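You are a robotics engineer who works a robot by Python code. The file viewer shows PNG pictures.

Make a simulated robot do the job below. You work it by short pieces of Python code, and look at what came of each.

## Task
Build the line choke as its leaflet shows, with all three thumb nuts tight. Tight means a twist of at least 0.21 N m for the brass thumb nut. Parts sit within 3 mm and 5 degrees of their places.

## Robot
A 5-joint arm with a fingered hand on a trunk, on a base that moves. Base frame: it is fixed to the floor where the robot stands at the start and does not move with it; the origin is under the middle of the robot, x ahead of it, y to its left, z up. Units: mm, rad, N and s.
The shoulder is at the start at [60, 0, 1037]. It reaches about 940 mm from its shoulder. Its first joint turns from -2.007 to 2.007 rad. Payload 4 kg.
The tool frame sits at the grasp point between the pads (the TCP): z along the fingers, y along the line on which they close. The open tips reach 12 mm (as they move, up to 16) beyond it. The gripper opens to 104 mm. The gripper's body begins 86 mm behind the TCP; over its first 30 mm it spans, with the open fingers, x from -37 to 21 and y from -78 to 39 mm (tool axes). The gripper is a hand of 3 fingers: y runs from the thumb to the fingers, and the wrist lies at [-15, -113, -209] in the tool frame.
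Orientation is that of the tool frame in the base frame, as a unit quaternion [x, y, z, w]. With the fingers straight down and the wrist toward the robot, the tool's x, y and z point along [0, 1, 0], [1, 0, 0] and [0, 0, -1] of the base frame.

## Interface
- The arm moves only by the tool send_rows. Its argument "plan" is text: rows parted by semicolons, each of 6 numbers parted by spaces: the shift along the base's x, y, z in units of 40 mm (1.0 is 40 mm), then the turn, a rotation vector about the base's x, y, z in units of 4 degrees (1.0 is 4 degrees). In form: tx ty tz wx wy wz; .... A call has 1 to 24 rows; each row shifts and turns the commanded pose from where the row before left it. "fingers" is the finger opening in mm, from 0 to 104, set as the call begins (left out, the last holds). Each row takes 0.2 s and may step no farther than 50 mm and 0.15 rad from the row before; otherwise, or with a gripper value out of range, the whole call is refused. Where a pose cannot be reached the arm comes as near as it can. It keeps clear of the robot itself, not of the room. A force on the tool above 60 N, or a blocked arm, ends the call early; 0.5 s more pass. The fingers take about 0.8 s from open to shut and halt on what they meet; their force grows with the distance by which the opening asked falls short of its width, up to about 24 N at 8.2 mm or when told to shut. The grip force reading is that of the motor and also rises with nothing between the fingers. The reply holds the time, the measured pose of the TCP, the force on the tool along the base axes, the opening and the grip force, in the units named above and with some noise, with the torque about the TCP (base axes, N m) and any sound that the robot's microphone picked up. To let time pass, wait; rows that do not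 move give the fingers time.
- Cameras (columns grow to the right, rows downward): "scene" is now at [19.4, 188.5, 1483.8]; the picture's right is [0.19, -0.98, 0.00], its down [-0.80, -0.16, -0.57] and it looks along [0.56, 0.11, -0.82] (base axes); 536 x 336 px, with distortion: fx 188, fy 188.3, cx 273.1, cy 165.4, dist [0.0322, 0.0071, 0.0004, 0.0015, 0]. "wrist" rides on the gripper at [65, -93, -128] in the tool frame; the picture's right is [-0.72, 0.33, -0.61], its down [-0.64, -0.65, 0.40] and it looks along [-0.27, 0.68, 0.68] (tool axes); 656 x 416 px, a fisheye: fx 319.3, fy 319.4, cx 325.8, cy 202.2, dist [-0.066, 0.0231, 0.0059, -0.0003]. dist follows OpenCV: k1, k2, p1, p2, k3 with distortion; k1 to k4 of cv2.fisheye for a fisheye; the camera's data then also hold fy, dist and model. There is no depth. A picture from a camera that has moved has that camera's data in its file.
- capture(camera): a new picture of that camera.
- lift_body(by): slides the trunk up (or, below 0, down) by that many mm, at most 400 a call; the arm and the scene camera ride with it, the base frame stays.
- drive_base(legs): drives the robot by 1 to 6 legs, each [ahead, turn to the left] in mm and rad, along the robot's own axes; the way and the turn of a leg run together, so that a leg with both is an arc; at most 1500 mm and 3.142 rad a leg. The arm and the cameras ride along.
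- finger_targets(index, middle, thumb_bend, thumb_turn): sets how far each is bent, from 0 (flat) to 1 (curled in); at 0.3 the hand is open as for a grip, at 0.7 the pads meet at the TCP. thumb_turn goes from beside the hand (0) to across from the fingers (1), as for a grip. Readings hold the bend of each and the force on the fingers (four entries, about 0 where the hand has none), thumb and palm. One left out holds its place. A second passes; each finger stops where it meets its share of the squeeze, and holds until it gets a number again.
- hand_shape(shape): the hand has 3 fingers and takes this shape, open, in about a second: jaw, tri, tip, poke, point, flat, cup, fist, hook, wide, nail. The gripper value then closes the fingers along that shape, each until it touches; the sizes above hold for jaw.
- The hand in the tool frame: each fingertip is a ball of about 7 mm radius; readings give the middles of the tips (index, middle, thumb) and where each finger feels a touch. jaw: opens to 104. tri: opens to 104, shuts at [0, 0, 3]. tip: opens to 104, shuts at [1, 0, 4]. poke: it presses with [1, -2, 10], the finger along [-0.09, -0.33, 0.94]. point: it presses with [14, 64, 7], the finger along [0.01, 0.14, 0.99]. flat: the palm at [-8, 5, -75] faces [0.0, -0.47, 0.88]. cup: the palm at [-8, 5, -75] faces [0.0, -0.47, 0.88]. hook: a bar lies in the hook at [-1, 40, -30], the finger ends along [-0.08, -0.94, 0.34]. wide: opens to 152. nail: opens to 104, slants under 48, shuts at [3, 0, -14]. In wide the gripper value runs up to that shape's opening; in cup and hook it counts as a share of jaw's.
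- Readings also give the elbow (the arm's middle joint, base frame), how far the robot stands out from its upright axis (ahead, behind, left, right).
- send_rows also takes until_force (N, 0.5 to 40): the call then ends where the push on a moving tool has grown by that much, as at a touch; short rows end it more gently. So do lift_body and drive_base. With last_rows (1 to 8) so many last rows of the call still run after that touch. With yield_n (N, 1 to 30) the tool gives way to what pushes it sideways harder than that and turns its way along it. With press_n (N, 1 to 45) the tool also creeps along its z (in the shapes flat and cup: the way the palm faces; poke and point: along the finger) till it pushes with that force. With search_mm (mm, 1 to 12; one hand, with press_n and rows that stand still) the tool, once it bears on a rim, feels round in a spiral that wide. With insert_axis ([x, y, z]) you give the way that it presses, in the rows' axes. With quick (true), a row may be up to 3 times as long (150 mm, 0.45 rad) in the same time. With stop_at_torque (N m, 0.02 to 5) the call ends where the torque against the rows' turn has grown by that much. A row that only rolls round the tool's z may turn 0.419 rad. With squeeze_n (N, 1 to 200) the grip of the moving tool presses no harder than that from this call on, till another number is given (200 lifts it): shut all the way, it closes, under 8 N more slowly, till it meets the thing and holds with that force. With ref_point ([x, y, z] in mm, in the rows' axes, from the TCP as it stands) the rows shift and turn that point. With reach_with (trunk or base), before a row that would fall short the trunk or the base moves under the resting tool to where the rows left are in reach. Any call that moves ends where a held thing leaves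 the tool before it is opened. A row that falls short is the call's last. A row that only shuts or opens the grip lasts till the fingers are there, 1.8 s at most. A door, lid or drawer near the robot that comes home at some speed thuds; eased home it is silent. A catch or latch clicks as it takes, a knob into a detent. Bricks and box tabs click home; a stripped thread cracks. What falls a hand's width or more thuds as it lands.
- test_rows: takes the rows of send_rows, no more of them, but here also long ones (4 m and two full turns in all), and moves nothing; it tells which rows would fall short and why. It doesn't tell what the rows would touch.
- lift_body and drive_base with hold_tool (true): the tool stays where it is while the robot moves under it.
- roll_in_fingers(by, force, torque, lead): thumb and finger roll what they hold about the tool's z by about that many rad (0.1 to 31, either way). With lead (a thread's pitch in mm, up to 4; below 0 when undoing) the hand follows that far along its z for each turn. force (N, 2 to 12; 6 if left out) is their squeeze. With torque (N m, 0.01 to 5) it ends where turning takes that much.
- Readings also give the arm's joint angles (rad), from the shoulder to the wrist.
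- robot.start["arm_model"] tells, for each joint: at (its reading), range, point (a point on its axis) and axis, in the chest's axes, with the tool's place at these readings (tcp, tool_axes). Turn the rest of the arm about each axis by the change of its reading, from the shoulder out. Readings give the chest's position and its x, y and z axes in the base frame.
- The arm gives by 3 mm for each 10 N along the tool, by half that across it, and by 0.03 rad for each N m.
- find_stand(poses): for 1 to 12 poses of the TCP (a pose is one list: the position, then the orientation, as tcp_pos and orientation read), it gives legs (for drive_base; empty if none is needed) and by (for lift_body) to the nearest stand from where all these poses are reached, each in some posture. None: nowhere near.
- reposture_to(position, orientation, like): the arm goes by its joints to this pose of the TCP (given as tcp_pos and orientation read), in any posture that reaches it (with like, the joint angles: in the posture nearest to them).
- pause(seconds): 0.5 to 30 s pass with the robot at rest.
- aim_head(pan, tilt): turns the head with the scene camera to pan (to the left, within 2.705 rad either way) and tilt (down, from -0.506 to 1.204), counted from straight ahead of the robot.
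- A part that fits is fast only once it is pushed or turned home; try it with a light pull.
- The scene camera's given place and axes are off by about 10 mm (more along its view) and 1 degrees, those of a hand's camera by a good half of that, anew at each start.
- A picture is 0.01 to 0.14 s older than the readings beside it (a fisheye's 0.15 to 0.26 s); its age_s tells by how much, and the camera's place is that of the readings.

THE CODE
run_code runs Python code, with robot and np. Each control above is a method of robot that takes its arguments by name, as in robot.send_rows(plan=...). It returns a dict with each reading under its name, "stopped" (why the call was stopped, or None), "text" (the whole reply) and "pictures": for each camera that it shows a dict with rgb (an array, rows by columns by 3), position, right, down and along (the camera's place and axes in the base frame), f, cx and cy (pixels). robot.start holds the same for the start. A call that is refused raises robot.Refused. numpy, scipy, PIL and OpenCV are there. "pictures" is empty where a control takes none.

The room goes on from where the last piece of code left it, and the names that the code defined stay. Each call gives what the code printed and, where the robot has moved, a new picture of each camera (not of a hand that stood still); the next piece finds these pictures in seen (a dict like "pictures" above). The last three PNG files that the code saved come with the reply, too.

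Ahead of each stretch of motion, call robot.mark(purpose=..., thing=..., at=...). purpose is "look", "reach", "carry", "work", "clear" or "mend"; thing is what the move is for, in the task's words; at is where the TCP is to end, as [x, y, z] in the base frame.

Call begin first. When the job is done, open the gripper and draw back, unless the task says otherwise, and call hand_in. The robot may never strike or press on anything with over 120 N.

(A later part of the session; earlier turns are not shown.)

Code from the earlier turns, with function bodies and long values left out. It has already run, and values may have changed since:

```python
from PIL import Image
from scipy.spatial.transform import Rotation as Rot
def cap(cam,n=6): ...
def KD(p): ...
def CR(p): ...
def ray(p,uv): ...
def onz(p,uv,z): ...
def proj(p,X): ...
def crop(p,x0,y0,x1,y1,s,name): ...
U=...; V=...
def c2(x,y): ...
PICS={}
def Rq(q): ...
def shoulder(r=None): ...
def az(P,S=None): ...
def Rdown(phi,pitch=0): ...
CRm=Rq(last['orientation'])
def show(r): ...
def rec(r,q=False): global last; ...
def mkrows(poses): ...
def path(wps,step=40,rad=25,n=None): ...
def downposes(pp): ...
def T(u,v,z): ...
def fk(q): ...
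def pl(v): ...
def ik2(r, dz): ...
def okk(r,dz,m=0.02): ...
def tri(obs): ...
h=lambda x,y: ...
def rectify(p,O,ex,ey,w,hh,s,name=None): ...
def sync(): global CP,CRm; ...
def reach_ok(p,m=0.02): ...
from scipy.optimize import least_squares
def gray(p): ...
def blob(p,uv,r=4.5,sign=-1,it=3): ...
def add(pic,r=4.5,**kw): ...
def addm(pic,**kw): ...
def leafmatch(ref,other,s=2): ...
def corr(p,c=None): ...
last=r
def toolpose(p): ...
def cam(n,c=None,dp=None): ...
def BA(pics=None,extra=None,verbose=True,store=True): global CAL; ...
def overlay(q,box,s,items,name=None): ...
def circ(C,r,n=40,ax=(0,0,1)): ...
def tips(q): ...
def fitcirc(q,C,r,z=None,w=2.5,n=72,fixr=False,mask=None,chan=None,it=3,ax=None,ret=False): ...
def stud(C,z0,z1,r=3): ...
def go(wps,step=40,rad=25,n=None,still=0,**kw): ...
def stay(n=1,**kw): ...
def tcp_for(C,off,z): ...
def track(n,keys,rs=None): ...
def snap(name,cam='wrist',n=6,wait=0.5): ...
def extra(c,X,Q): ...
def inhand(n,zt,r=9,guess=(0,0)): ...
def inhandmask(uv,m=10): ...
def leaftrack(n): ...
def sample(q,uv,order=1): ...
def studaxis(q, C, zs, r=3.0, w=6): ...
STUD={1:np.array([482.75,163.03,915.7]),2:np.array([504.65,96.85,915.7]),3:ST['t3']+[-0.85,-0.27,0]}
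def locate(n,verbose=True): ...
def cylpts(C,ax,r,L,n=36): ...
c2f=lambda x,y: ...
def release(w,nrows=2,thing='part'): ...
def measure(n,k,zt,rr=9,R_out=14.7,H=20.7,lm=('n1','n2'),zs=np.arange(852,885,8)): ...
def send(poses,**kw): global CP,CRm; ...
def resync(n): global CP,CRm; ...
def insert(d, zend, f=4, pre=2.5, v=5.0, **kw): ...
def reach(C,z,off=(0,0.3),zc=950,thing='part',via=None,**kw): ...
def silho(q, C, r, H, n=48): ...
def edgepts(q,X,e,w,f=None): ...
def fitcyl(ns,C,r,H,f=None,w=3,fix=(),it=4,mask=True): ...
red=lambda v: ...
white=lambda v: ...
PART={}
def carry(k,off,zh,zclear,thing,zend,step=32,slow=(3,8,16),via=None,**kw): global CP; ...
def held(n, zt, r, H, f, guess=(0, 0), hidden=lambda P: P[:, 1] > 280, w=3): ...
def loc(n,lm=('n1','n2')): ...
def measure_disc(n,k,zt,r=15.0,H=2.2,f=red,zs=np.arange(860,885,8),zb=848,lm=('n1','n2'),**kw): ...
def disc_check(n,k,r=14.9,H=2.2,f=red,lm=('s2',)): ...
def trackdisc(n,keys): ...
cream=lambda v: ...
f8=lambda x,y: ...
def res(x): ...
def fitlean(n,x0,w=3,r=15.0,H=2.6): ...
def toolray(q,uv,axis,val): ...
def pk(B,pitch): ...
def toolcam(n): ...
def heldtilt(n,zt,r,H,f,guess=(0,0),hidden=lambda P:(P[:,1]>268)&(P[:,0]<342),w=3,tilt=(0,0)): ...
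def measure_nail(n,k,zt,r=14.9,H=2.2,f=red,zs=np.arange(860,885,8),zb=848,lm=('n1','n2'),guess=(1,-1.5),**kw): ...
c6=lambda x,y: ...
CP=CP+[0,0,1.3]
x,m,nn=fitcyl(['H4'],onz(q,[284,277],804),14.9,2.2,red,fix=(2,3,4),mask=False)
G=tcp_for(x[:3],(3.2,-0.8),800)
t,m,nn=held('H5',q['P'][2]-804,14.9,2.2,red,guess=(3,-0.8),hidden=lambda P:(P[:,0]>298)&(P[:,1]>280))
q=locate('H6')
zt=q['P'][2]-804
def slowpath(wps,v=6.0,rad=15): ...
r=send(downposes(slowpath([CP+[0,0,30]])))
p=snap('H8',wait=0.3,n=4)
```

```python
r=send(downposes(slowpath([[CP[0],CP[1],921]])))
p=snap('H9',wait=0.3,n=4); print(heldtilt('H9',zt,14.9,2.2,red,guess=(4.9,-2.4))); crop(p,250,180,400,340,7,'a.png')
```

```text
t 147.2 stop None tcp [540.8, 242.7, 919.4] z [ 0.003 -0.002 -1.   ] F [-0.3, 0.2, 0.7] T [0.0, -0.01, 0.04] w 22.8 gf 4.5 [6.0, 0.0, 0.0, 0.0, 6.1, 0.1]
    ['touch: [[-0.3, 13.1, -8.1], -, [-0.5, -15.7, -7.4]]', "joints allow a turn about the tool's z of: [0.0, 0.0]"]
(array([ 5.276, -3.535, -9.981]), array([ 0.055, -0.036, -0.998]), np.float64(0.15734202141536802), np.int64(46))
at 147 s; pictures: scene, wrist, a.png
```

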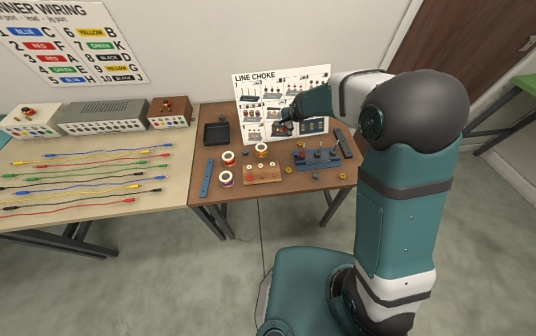

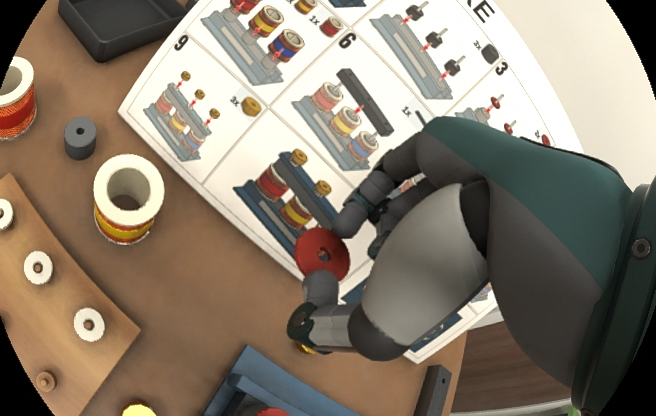

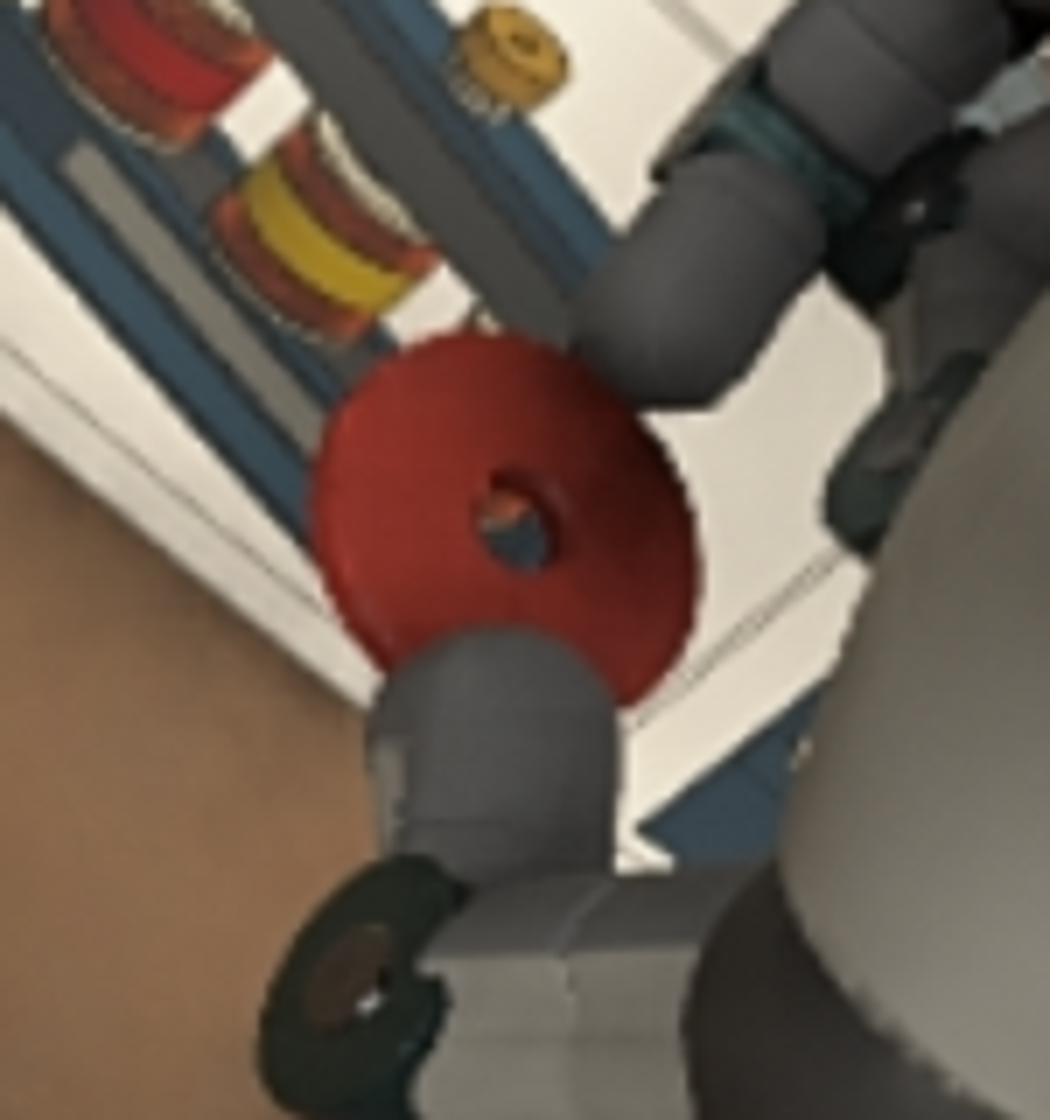

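```python
def held5(n,yfix,r,H,f,x0,hidden=lambda P:((P[:,1]>266)&(P[:,0]<342))|((P[:,1]<240)&(P[:,0]>329)&(P[:,0]<345)),w=3):
    qt=toolcam(n); x=np.array(x0,float); th=np.linspace(0,2*np.pi,96,endpoint=False)
    for it in range(5):
        M=Rot.from_rotvec([x[2],x[3],0]).as_matrix(); e=np.c_[np.cos(th),np.sin(th),0*th]@M.T; X=np.array([x[0],-yfix,-x[1]])+r*e
        near=((qt['position']-X)*e).sum(1)>0; X[near]-=H*M[:,2]
        P,ok=edgepts(qt,X,e,w,f); ok&=~hidden(proj(qt,X)); D=ray(qt,P[ok]); nr=near[ok]
        def res(x):
            nn=Rot.from_rotvec([x[2],x[3],0]).apply([0,0,1]); C=np.array([x[0],-yfix,-x[1]])-nr[:,None]*H*nn
            Y=qt['position']+D*(((C-qt['position'])@nn)/(D@nn))[:,None]
            return np.linalg.norm(Y-C,axis=1)-r
        s=least_squares(res,x,loss='soft_l1',f_scale=.15); x=s.x; w=max(1.3,w*.7)
    return x,np.median(np.abs(s.fun))
p=snap('H10',wait=0,n=4)
for n in ('H6','H7','H8','H9','H10'): print(n,held5(n,-2.0,14.9,2.2,red,[4.5,-10,0,0]))
for n in ('G3','G4','G5'): print(n,held5(n,-2.0,14.9,2.2,red,[1,-10,0,0]))
Image.fromarray(np.hstack([np.array(Image.fromarray(PICS[n]['rgb'][215:295,285:360]).resize((450,480),Image.BICUBIC)) for n in ('H7','H8','H10')])).save('a.png')
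```

```text
H6 (array([  4.24 , -10.021,  -0.021,  -0.029]), np.float64(0.12064845001294522))
H7 (array([ 4.679, -9.387, -0.003,  0.031]), np.float64(0.09724302360527837))
H8 (array([ 4.526, -9.065, -0.023,  0.035]), np.float64(0.13000958824127373))
H9 (array([ 4.522, -8.004, -0.048,  0.091]), np.float64(0.1553882052467479))
H10 (array([ 4.527, -8.042, -0.046,  0.089]), np.float64(0.15436591070453076))
G3 (array([ 0.41 , -9.972, -0.022, -0.025]), np.float64(0.10634755329538237))
G4 (array([ 1.276, -9.709, -0.005,  0.062]), np.float64(0.11076675992763985))
G5 (array([ 1.213, -9.508, -0.012,  0.072]), np.float64(0.13866775526507524))
at 147 s; pictures: a.png
```

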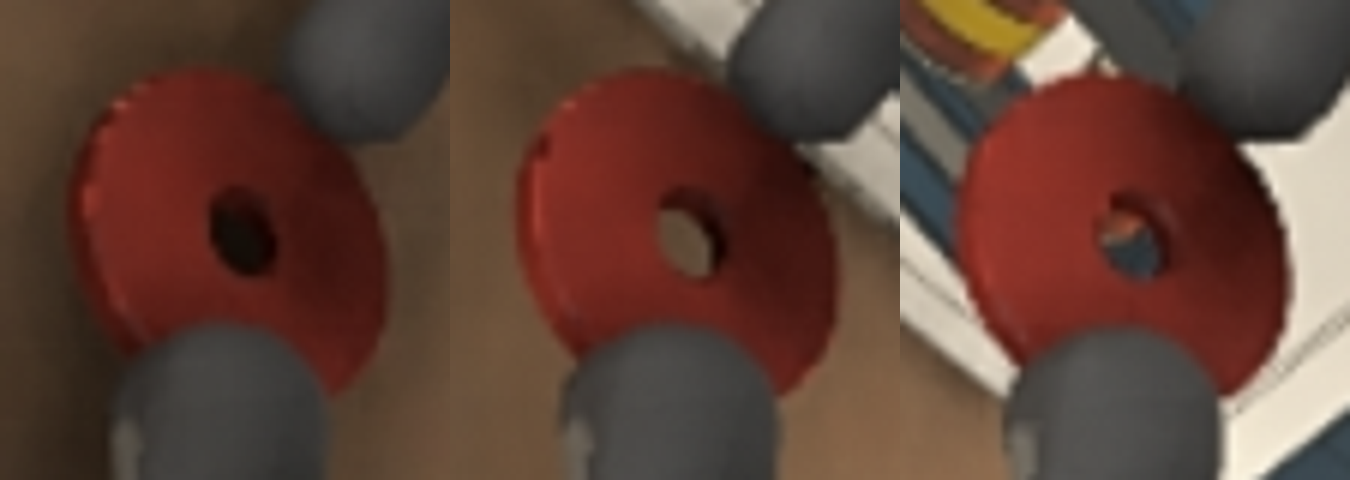

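```python
leaftrack('H10'); trackdisc('H10',['w2','w3']); track('H10',['s2']); q=locate('H10'); print(q['P']-CP,Rot.from_matrix(q['R']@CRm.T).as_rotvec())
CP=q['P'].copy()
G=tcp_for(STUD[2],(5.5,-2.0),915.0)
r=send(downposes(slowpath([G],v=13)+[G]))
q=loc('H11'); x,m=held5('H11',-2.0,14.9,2.2,red,[5,-8,-0.04,0.09]); print(x,m)
C=q['P']+q['R']@[x[0],-2.0,x[1]]; print('to go',STUD[2]-C+[0,0,3], studaxis(q,STUD[2],np.arange(860,885,8))[0][:,1])
overlay(q,(240,200,390,330),8,stud(STUD[2],848,915.7)+[(circ(C,4,16),(0,255,0))],'a.png');
```

```text
H10 40 dp [-0.474  0.384 -0.45   0.272  0.014  0.927] rms 0.19311907418110355
[-0.075 -0.893 -2.44 ] [-0.003 -0.003  0.002]
t 150.7 stop None tcp [507.6, 90.3, 915.6] z [ 0.007 -0.001 -1.   ] F [-0.5, 0.0, 0.0] T [0.01, 0.02, 0.03] w 22.4 gf 5.0 [5.1, 0.1, 0.0, 0.0, 5.3, 0.1]
    ['touch: [[0.9, 14.2, -7.0], -, [1.3, -15.1, -7.8]]', "joints allow a turn about the tool's z of: [0.0, 0.0]"]
H11 69 dp [-0.83   0.581 -0.215  0.407  0.193 -0.054] rms 0.34329462871198935
[ 4.475 -8.564 -0.012  0.104] 0.1218839792052151
to go [ 0.322  0.985 -6.092] [ 0.1   0.15 -0.1   0.05]
at 151 s; pictures: scene, wrist, a.png
```

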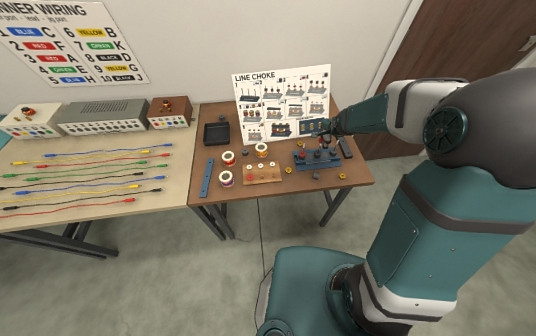

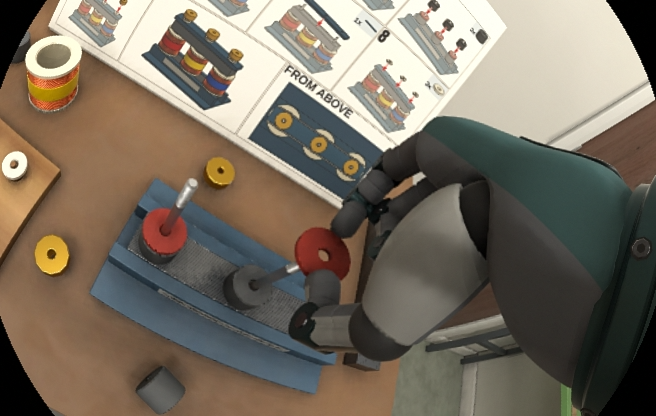

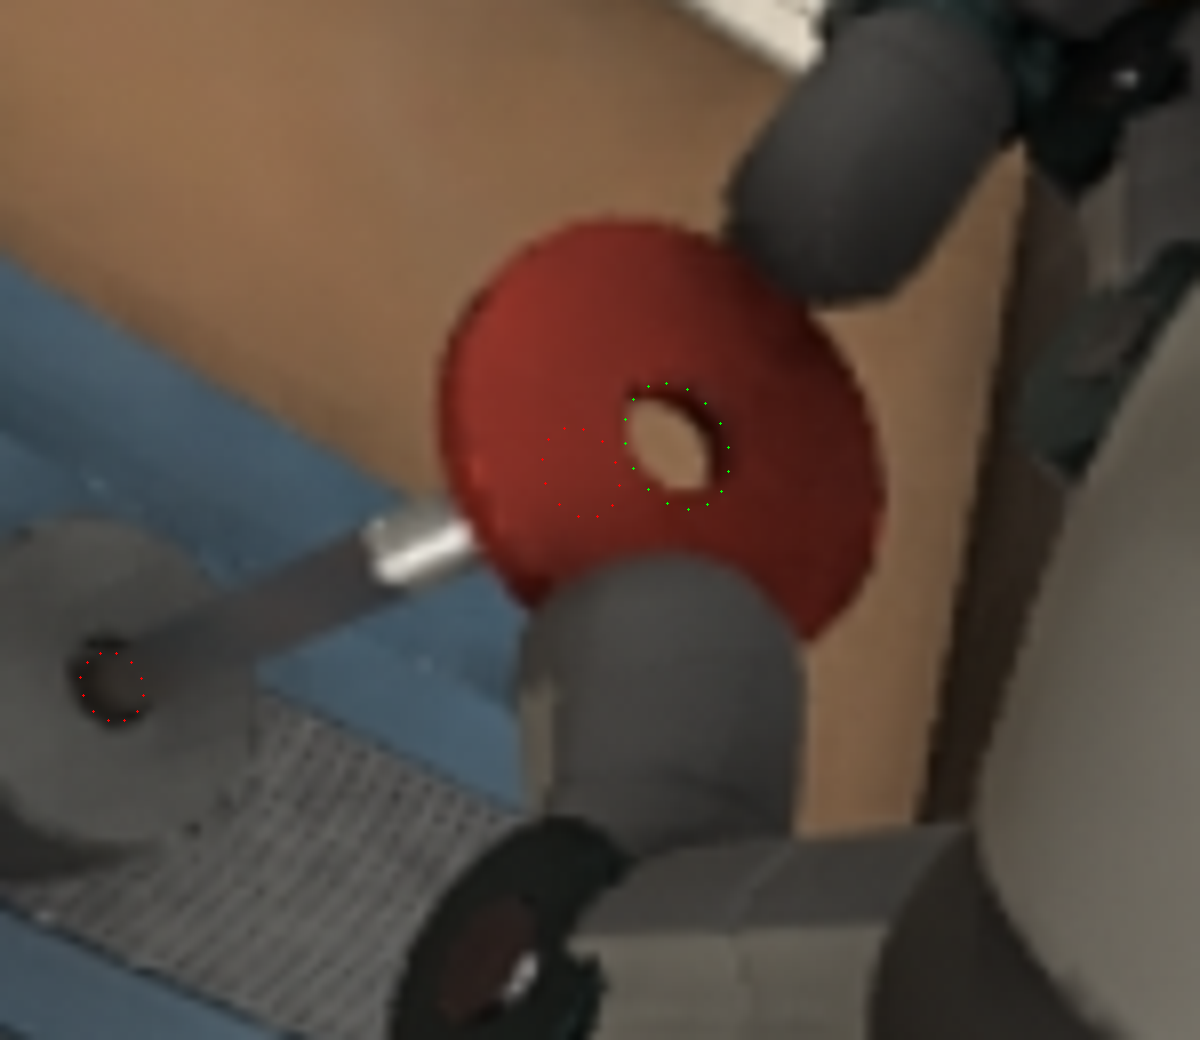

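```python
d=STUD[2]-C+[0,0,3]
a=CP+[d[0],d[1],d[2]+2.5]
pp=[a,a+[0,0,-1.5],a+[0,0,-3.5],a+[0,0,-6],a+[0,0,-10]]
r=send(downposes(pp),until_force=1.5)
p=snap('H12',wait=0.2); crop(p,240,200,390,330,8,'a.png')
```

```text
t 152.1 stop stopped in row 5: the force on the tool changed by as much as was asked; the commanded pose now lies on the row's line, as far along as the tool got tcp [506.9, 92.0, 910.6] z [ 0.007 -0.001 -1.   ] F [-1.2, -0.5, 0.4] T [-0.03, -0.03, 0.02] w 22.7 gf 5.0 [5.4, 0.0, 0.0, 0.0, 6.2, 0.0]
    ['touch: [[1.0, 14.7, -7.0], -, [1.3, -14.8, -8.2]]', "joints allow a turn about the tool's z of: [0.0, 0.0]", "stopped in row 5: the force on the tool changed by as much as was asked; the commanded pose now lies on the row's line, as far along as the tool got"]
at 152 s; pictures: scene, wrist, a.png
```

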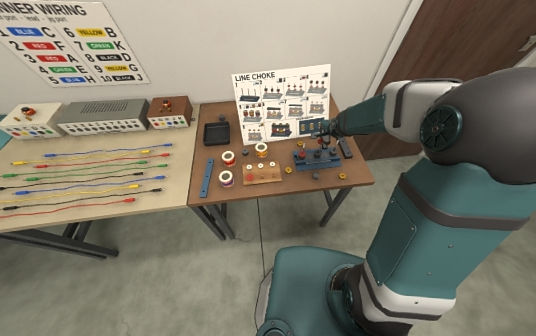

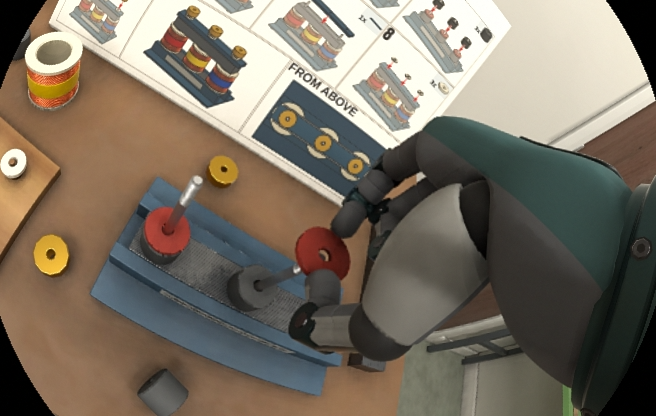

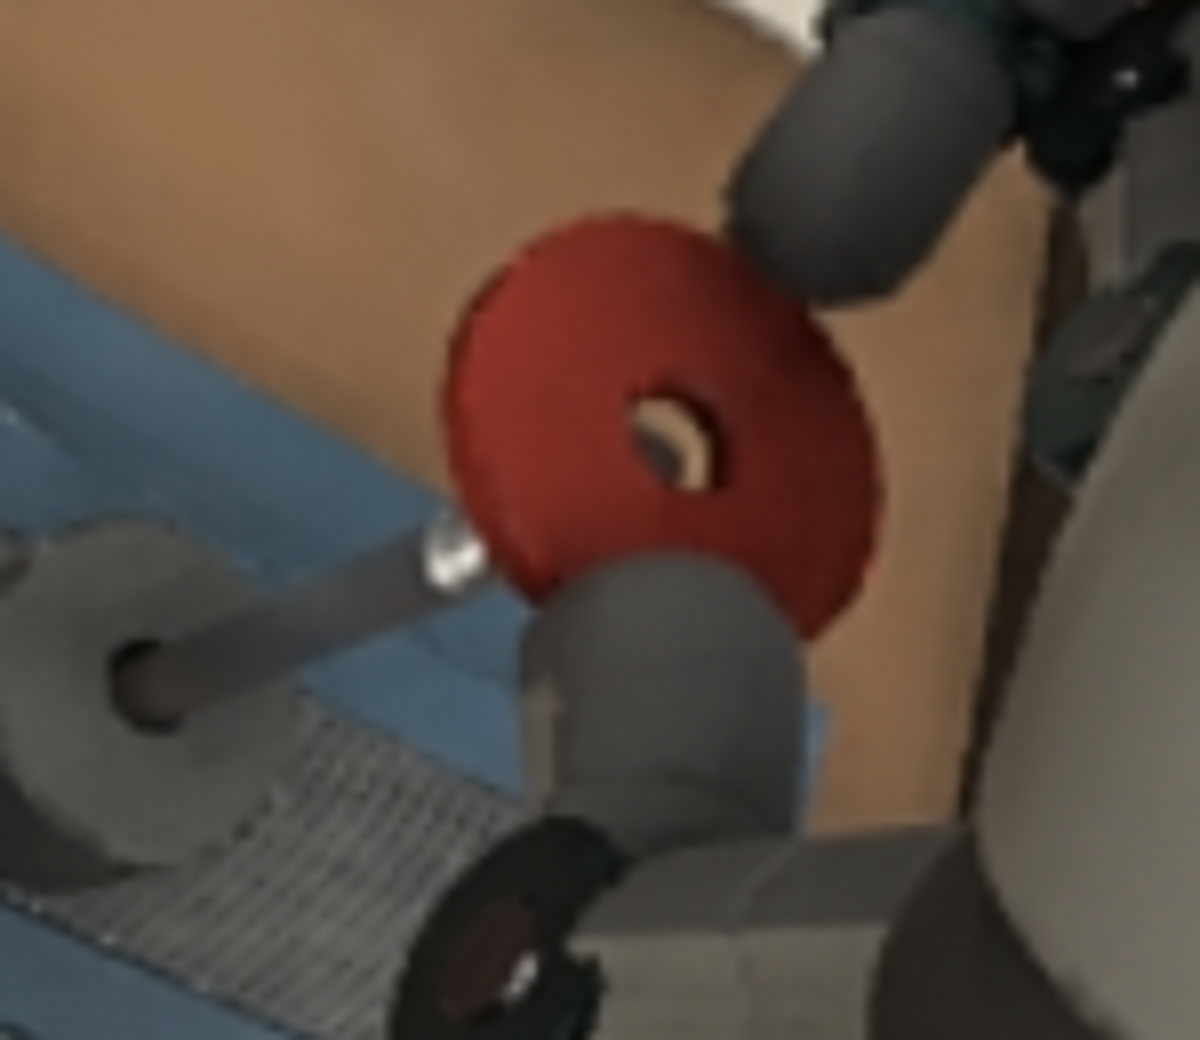

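```python
a=CP+CRm@[-0.15,-0.8,0]
pp=[a,a+[0,0,-1.5],a+[0,0,-3.5],a+[0,0,-6],a+[0,0,-10],a+[0,0,-14]]
r=send(downposes(pp),until_force=2.5)
p=snap('H13',wait=0.2); crop(p,240,200,390,330,8,'a.png')
```

```text
t 154.0 stop stopped in row 6: the force on the tool changed by as much as was asked; the commanded pose now lies on the row's line, as far along as the tool got tcp [506.9, 93.0, 899.7] z [ 0.007 -0.001 -1.   ] F [-1.0, -1.4, -0.7] T [0.01, -0.02, 0.01] w 22.2 gf 4.3 [4.5, 0.0, 0.0, 0.0, 5.1, 0.1]
    ['touch: [[0.9, 13.4, -8.1], -, [-1.3, -15.8, -6.4]]', "joints allow a turn about the tool's z of: [0.0, 0.0]", "stopped in row 6: the force on the tool changed by as much as was asked; the commanded pose now lies on the row's line, as far along as the tool got"]
at 154 s; pictures: scene, wrist, a.png
```

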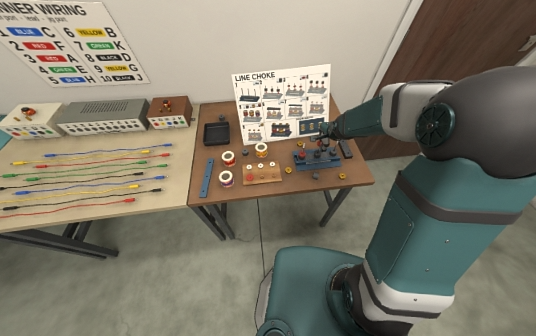

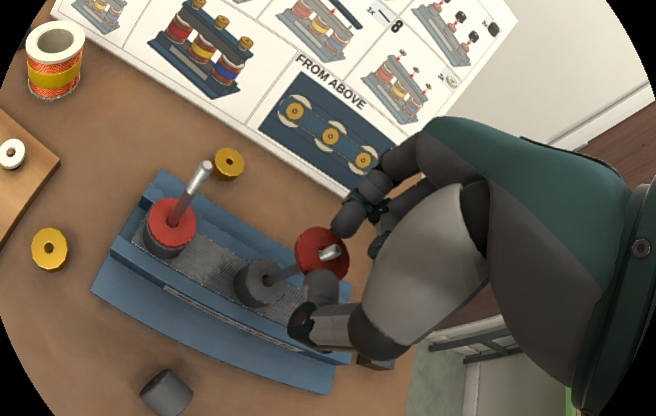

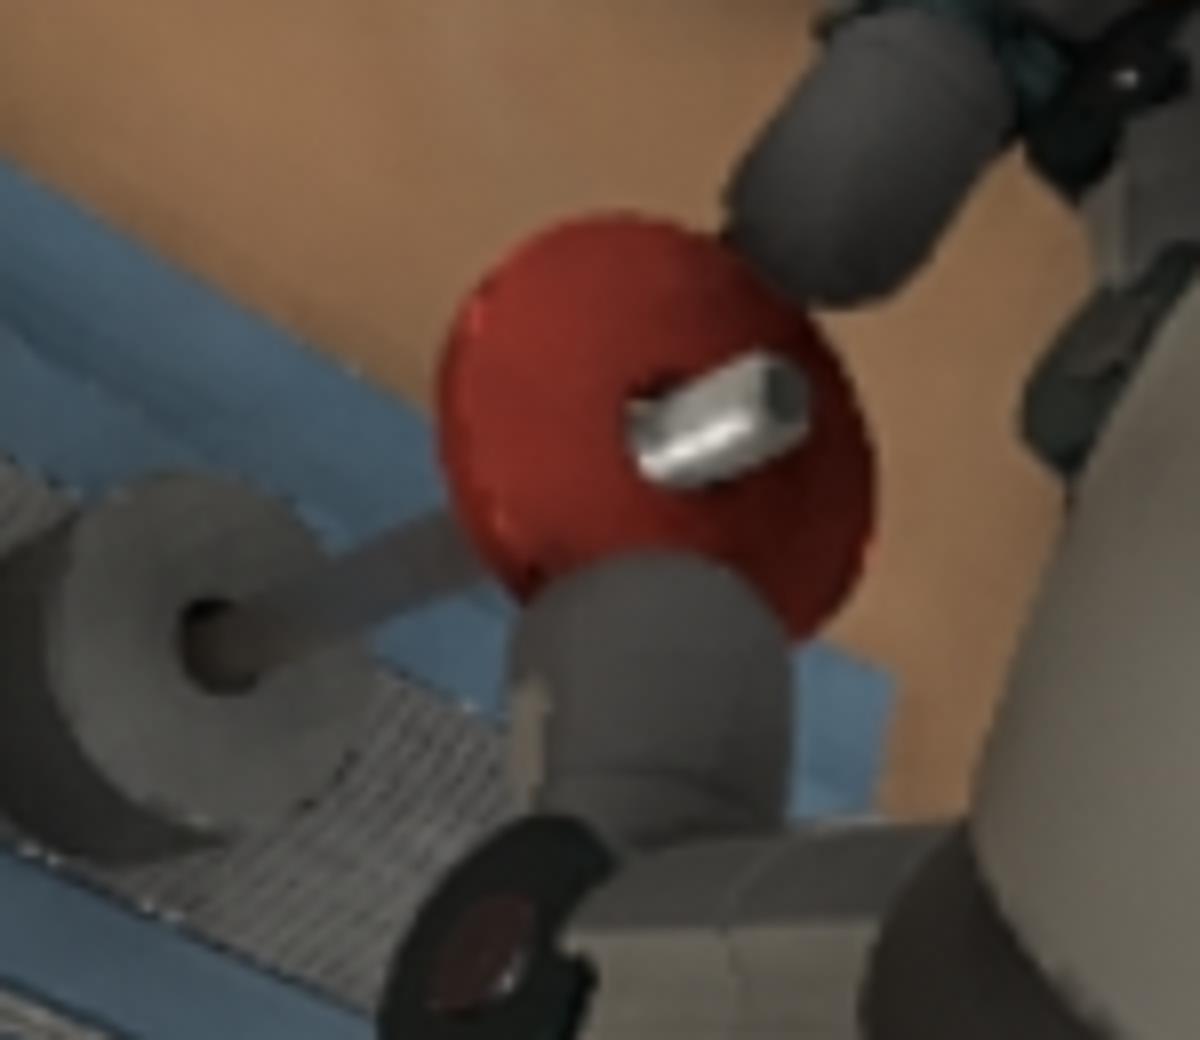

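```python
a=CP+[-0.5,-1.0,-2]
r=send(downposes([np.array([a[0],a[1],z]) for z in np.linspace(a[2],852,10)]),until_force=5)
p=snap('H14',wait=0.1,n=3); print(held5('H14',-2.0,14.9,2.2,red,[5,-8,-0.04,0.09]))
r=release(40,2,'red gap disc')
p=snap('H15'); crop(p,240,200,390,330,8,'a.png')
```

```text
t 156.4 stop None tcp [505.9, 91.4, 851.2] z [ 0.007 -0.001 -1.   ] F [1.0, -1.4, 0.2] T [0.02, 0.02, 0.0] w 22.1 gf 5.4 [5.3, 0.1, 0.0, 0.0, 4.6, 0.0]
    ['touch: [[1.4, 13.6, -8.1], -, [0.3, -15.2, -7.2]]', "joints allow a turn about the tool's z of: [0.0, 0.0]"]
(array([ 5.438, -7.86 , -0.042,  0.108]), np.float64(0.12722930602501137))
t 157.6 stop None tcp [505.7, 91.9, 850.4] z [ 0.007 -0.001 -1.   ] F [-0.5, 0.3, 0.1] T [0.04, 0.0, 0.04] w 41.0 gf 0.0 [0.0, 0.0, 0.0, 0.0, 0.0, 0.0]
    ['mean force: [0.56, -0.26, 0.3]', "joints allow a turn about the tool's z of: [0.0, 0.0]"]
at 158 s; pictures: scene, wrist, a.png
```

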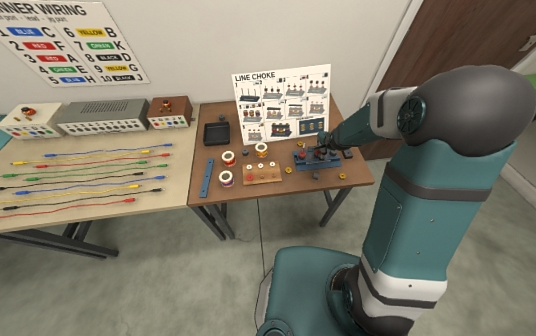

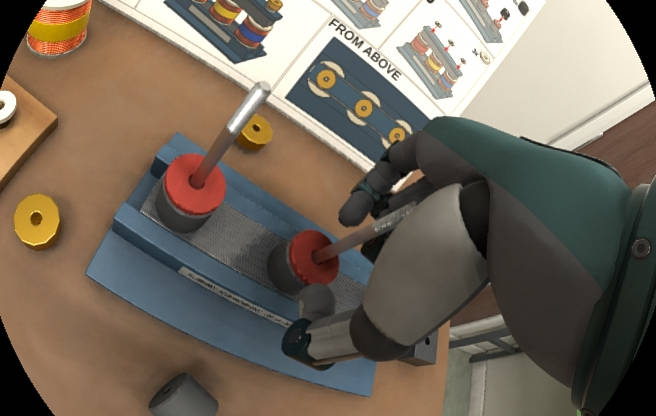

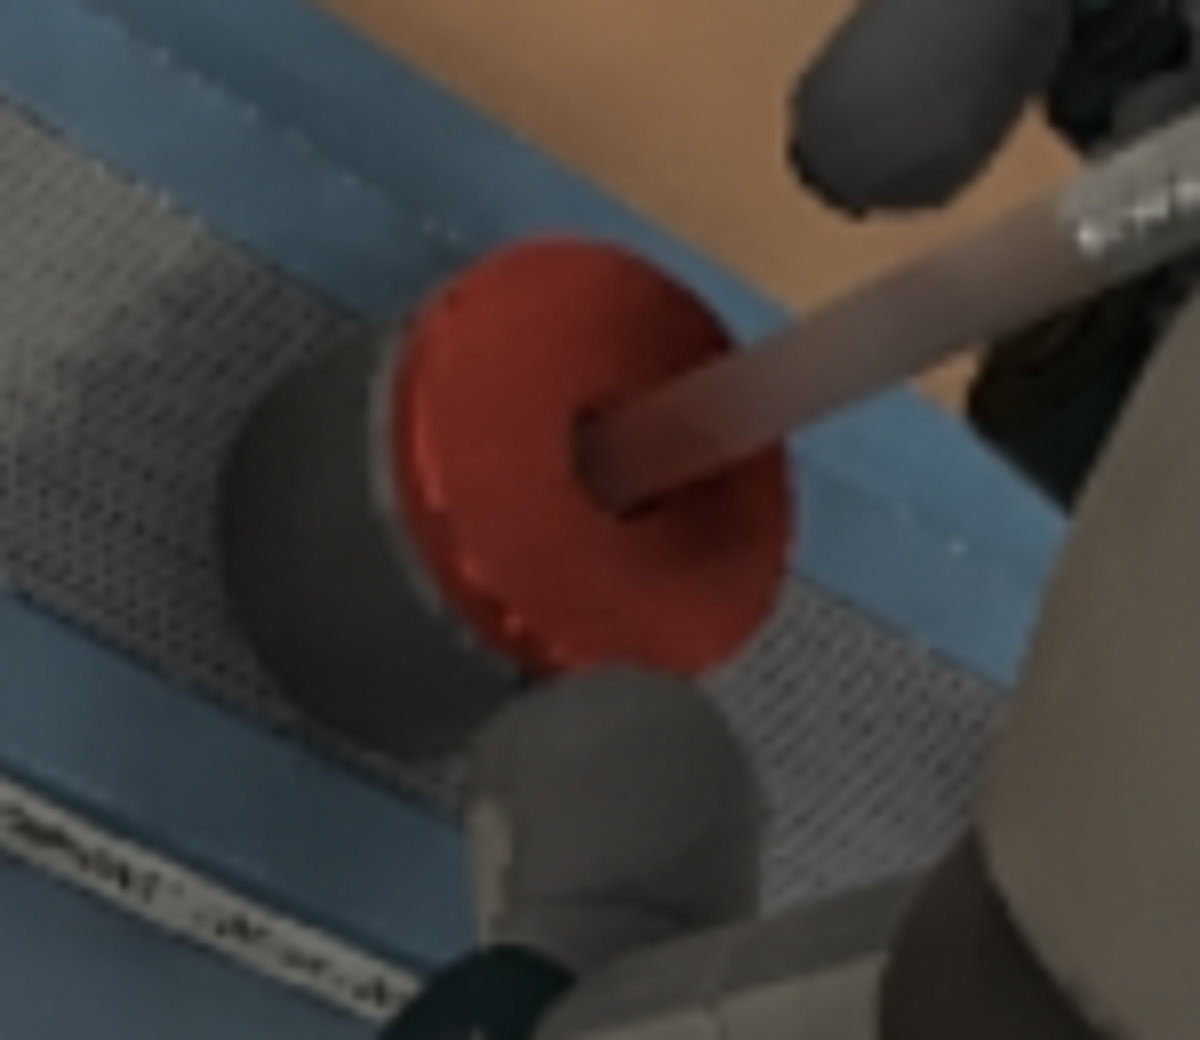

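```python
leaftrack('H15'); track('H15',['n1','n2']); q=locate('H15'); CRm=Rq(last['orientation']); CP=(np.array(last['tcp_pos'])+q['P'])/2
G=tcp_for(PART['r1'][:3],(0,-0.3),824.8)
robot.mark(purpose='reach',thing='red gap disc',at=list(G))
r=go([[CP[0],CP[1],940],[G[0]+20,G[1]-30,940],[G[0],G[1],895]],step=40,rad=25)
r=rec(robot.hand_shape(shape='tri'))
r=stay(1,fingers=38)
r=go([G+[0,0,12]],step=25,still=1); print(np.array(r['tcp_pos'])-CP)
q=loc('I0',('s2',)); print(q['P']-CP)
t,m,nn=held('I0',np.array(r['tcp_pos'])[2]-822.9,15,2.2,red,guess=(0,0),hidden=lambda P:P[:,1]>283); print(t,m,nn)
crop(PICS['I0'],240,190,390,340,7,'a.png')
```

```text
H15 30 dp [-0.749  0.783  1.178  0.604 -1.414 -0.282] rms 0.2824563861635252
t 160.4 stop None tcp [347.0, 358.5, 894.8] z [-0.003 -0.001 -1.   ] F [0.1, 0.1, -0.2] T [0.01, -0.02, 0.02] w 41.0 gf 0.1 [0.0, 0.0, 0.1, 0.1, 0.0, 0.0]
    ["joints allow a turn about the tool's z of: [0.0, 0.0]"]
t 161.3 stop None tcp [346.6, 358.8, 895.0] z [-0.002  0.001 -1.   ] F [0.1, -0.2, -0.2] T [-0.04, 0.02, -0.04] w 96.5 gf 0.0 [0.0, 0.0, 0.0, 0.0, 0.0, 0.1]
t 163.1 stop None tcp [346.7, 358.7, 895.0] z [-0.002  0.001 -1.   ] F [0.5, 0.9, -0.3] T [0.02, 0.01, 0.01] w 36.9 gf 0.1 [0.0, 0.1, 0.0, 0.1, 0.0, 0.1]
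    ['mean force: [-0.04, 0.07, 0.0]', "joints allow a turn about the tool's z of: [0.0, 0.0]"]
t 164.2 stop None tcp [347.1, 358.0, 837.3] z [-0.002  0.001 -1.   ] F [-0.4, -0.2, -0.1] T [-0.01, 0.01, 0.01] w 35.5 gf 0.1 [0.0, 0.0, 0.0, 0.0, 0.0, 0.1]
    ["joints allow a turn about the tool's z of: [0.0, 0.0]"]
[ 1.501 -1.992  0.5  ]
[ 1.345 -1.187  0.108]
[ 2.831 -0.204 14.4  ] 0.11622794214784093 45
at 164 s; pictures: scene, wrist, a.png
```

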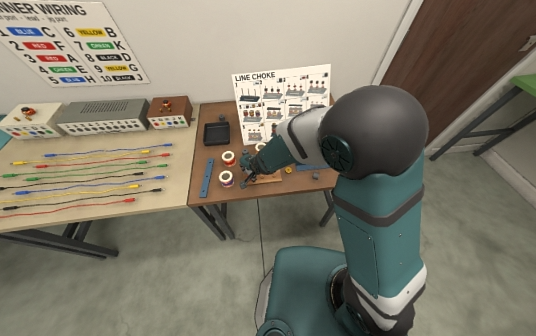

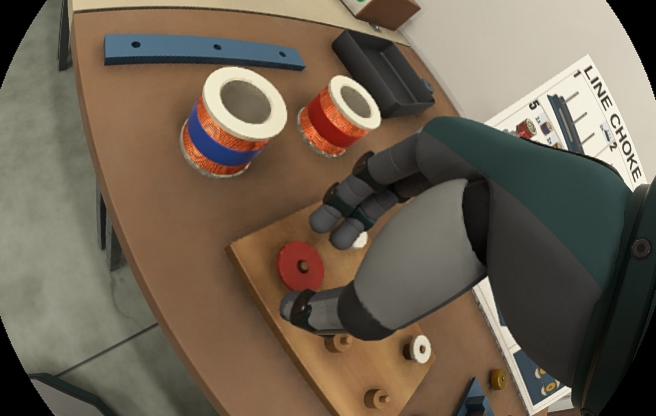

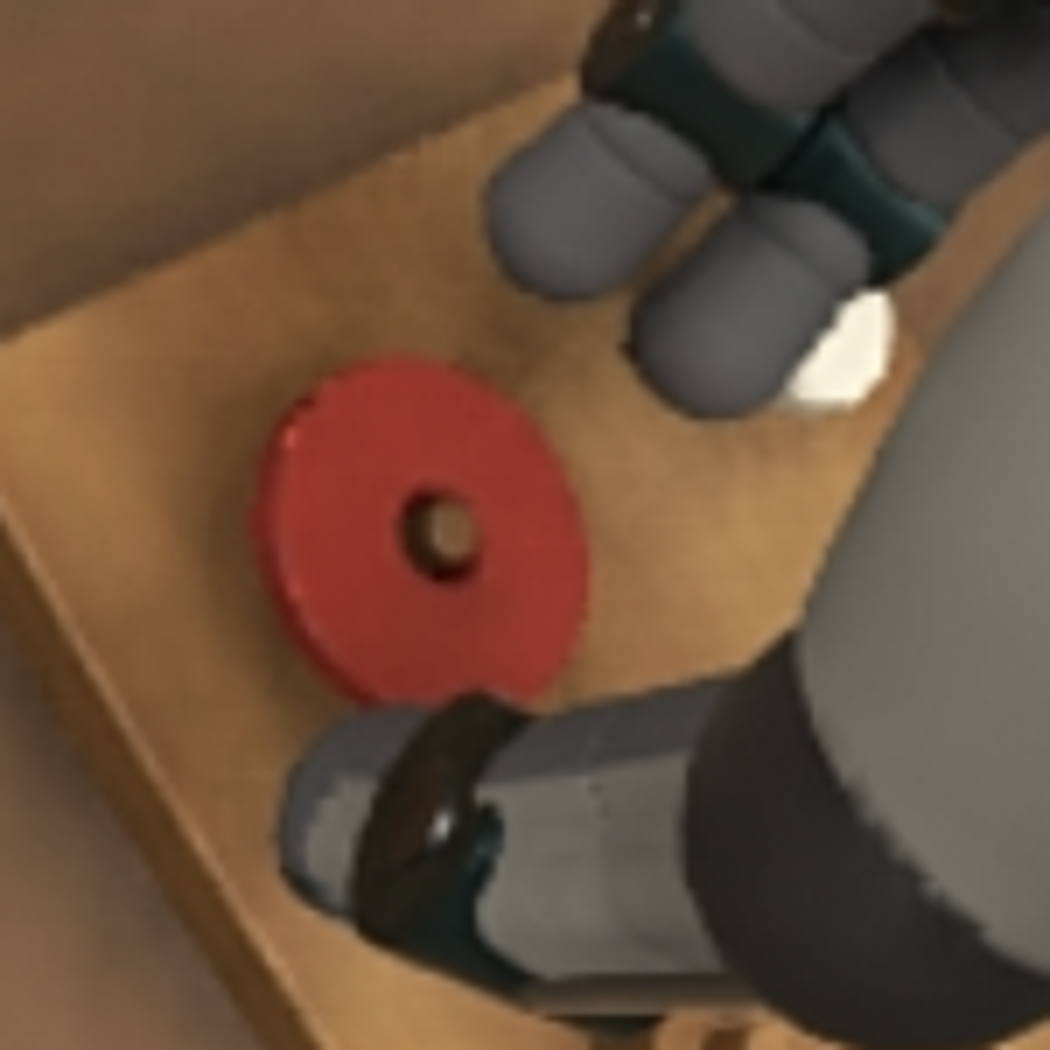

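```python
dd=CRm@[2.8,0.1,0]; a=CP+dd
r=send(downposes([np.array([a[0],a[1],z]) for z in (832,827,824.7,824.7,824.7)]))
r=stay(1,fingers=0,squeeze_n=5.5)
p=snap('I1',wait=0.2,n=4); print(held('I1',1.8,15,2.2,red,hidden=lambda P:P[:,1]>280)); crop(p,240,190,390,340,7,'a.png')
```

```text
t 165.3 stop None tcp [343.8, 361.4, 825.3] z [-0.002 -0.004 -1.   ] F [-0.2, 0.0, 0.1] T [-0.01, -0.03, -0.01] w 35.5 gf 0.0 [0.0, 0.1, 0.0, 0.0, 0.0, 0.0]
    ['mean force: [0.05, 0.16, 0.18]', "joints allow a turn about the tool's z of: [0.0, 0.0]"]
t 166.6 stop None tcp [343.8, 361.3, 825.4] z [-0.002 -0.004 -1.   ] F [0.0, 0.6, 0.2] T [0.01, 0.05, -0.02] w 22.0 gf 3.4 [1.4, 3.4, 0.1, 0.0, 4.7, 0.0]
    ['mean force: [0.12, 0.13, 0.02]', 'touch: [[7.1, 14.7, 4.3], [-6.3, 16.2, 4.5], [1.4, -12.1, 3.7]]', "joints allow a turn about the tool's z of: [0.0, 0.0]"]
(array([-0.253,  1.336,  1.8  ]), np.float64(0.42641260820574445), np.int64(44))
at 167 s; pictures: scene, wrist, a.png
```

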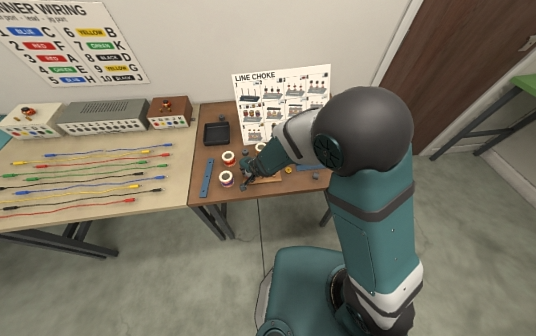

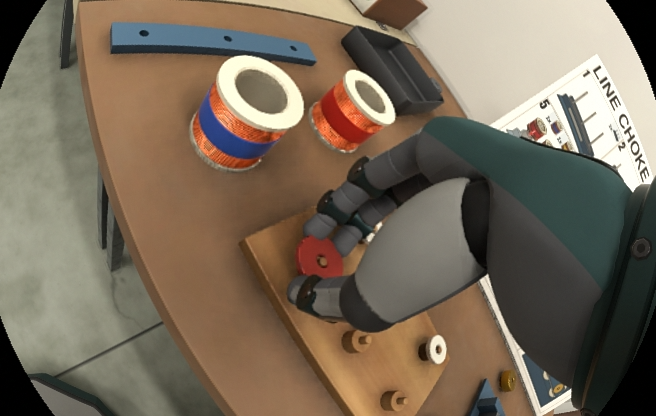

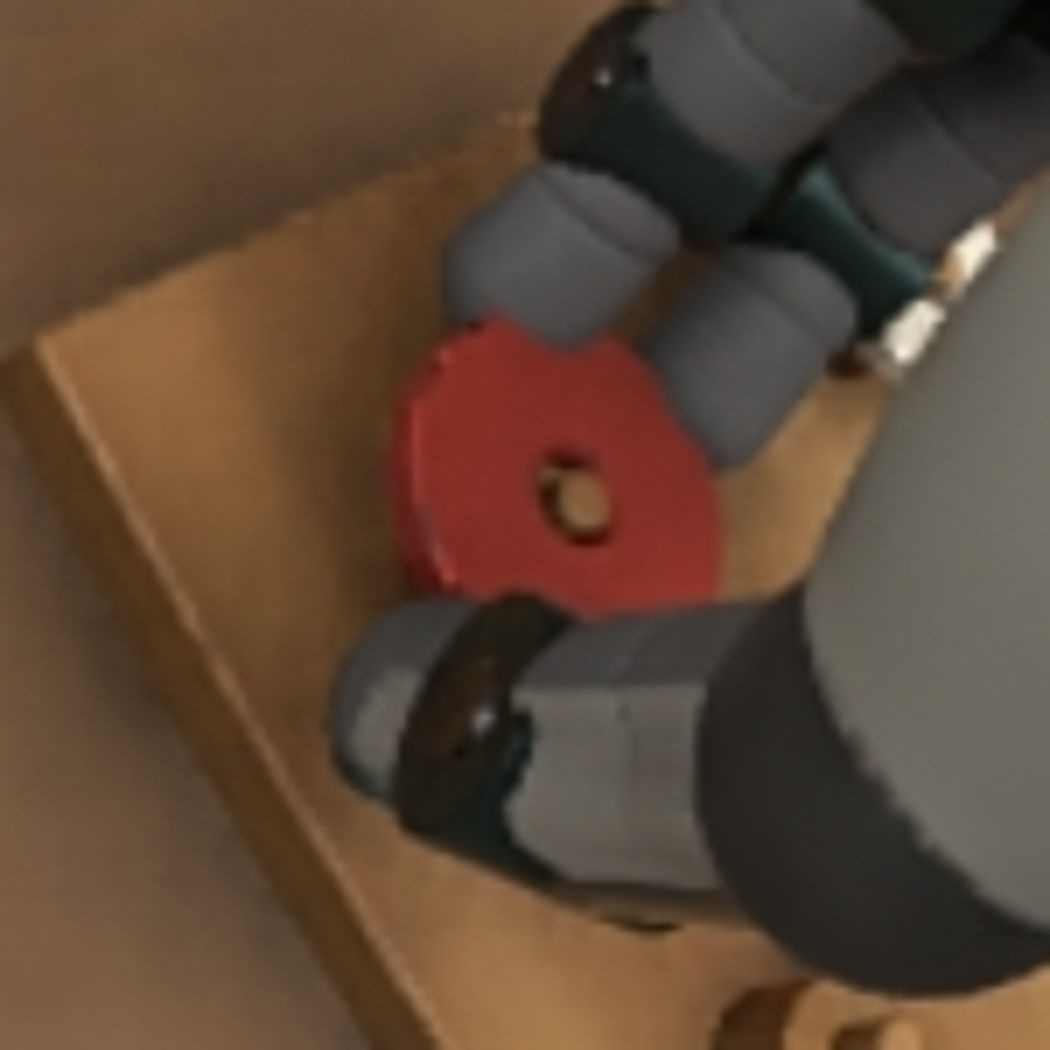

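```python
r=stay(1,fingers=34)
a=CP+CRm@[0,0.8,0]+[0,0,-1.0]
r=send(downposes([a,a]))
r=stay(1,fingers=0,squeeze_n=5.5)
p=snap('I2',wait=0.2,n=4); print(held('I2',1.5,15,2.2,red,hidden=lambda P:P[:,1]>280)); crop(p,240,190,390,340,7,'a.png')
```

```text
t 167.6 stop None tcp [343.9, 361.4, 825.5] z [-0.001 -0.002 -1.   ] F [-0.2, -0.3, -0.3] T [-0.01, -0.01, -0.01] w 32.1 gf 0.1 [0.0, 0.1, 0.0, 0.0, 0.1, 0.1]
    ['mean force: [0.32, -0.13, 0.14]', "joints allow a turn about the tool's z of: [0.0, 0.0]"]
t 168.2 stop None tcp [345.1, 361.8, 823.8] z [-0.001 -0.002 -1.   ] F [-0.1, -0.1, 0.2] T [0.0, -0.01, -0.01] w 32.3 gf 0.1 [0.0, 0.0, 0.0, 0.0, 0.0, 0.1]
    ["joints allow a turn about the tool's z of: [0.0, 0.0]"]
t 169.1 stop None tcp [345.1, 362.0, 823.7] z [-0.001 -0.002 -1.   ] F [-0.3, 0.4, 0.2] T [0.02, 0.01, -0.01] w 22.8 gf 5.2 [1.8, 2.7, 0.0, 0.0, 4.2, 0.0]
    ['mean force: [0.17, 0.06, 0.02]', 'touch: [[4.5, 13.7, 3.0], [-6.0, 13.4, 2.7], [0.9, -14.2, 2.8]]', "joints allow a turn about the tool's z of: [0.0, 0.0]"]
(array([-0.055, -0.571,  1.5  ]), np.float64(0.19019092398117543), np.int64(45))
at 169 s; pictures: scene, wrist, a.png
```

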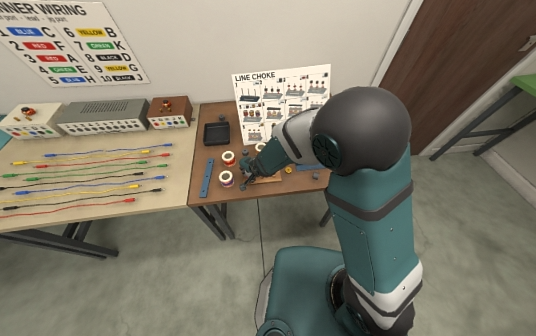

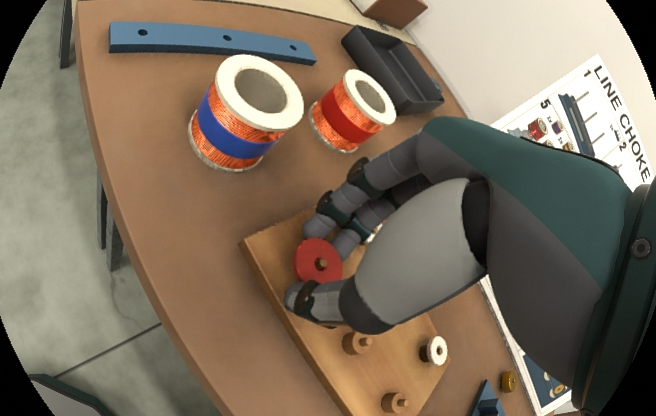

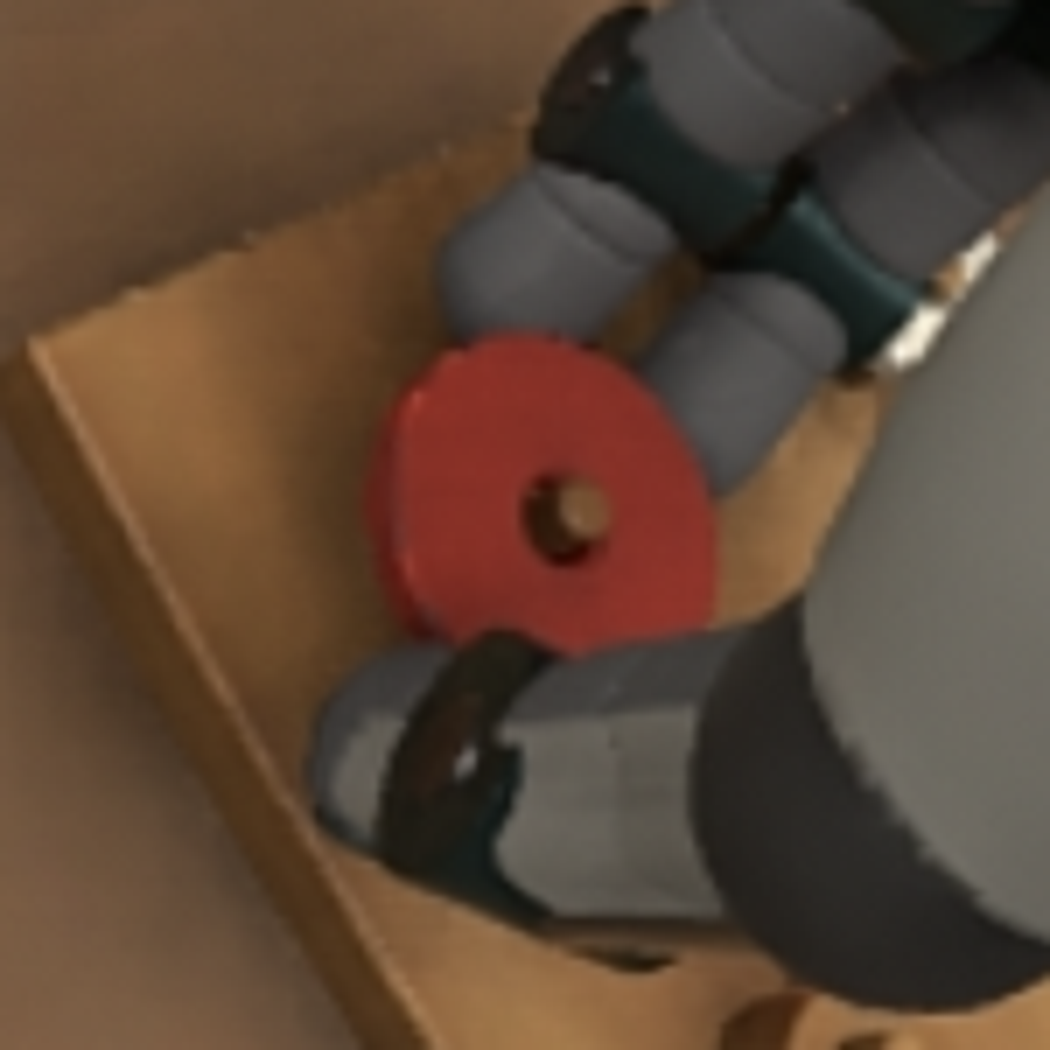

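```python
robot.mark(purpose='carry',thing='red gap disc onto right stud',at=[STUD[3][0],STUD[3][1],860])
r=send(downposes(slowpath([CP+[0,0,24]],v=6)))
hid=lambda P:(P[:,1]>278)
p=snap('I3',wait=0.2,n=4)
for n in ('E1','E2','I2','I3'): print(n,held5(n,-0.6,14.9,2.2,red,[0,1.5,0,0],hidden=hid))
crop(p,240,190,390,340,7,'a.png')
```

```text
t 170.9 stop None tcp [345.6, 360.2, 848.6] z [-0.002 -0.004 -1.   ] F [-0.1, -0.6, -0.1] T [0.0, -0.01, 0.03] w 22.3 gf 5.2 [2.4, 3.2, 0.1, 0.0, 5.6, 0.0]
    ['touch: [[6.5, 13.6, 3.1], [-5.1, 14.0, 1.3], [0.7, -14.1, 3.3]]', "joints allow a turn about the tool's z of: [0.0, 0.0]"]
E1 (array([-0.498,  2.578, -0.049,  0.027]), np.float64(0.16732286069401958))
E2 (array([-0.704,  1.691,  0.006, -0.043]), np.float64(0.1455316079983895))
I2 (array([-0.116,  1.964, -0.071,  0.011]), np.float64(0.13624585326466665))
I3 (array([ 0.758, -0.572, -0.07 ,  0.051]), np.float64(0.11544231289586193))
at 171 s; pictures: scene, wrist, a.png
```

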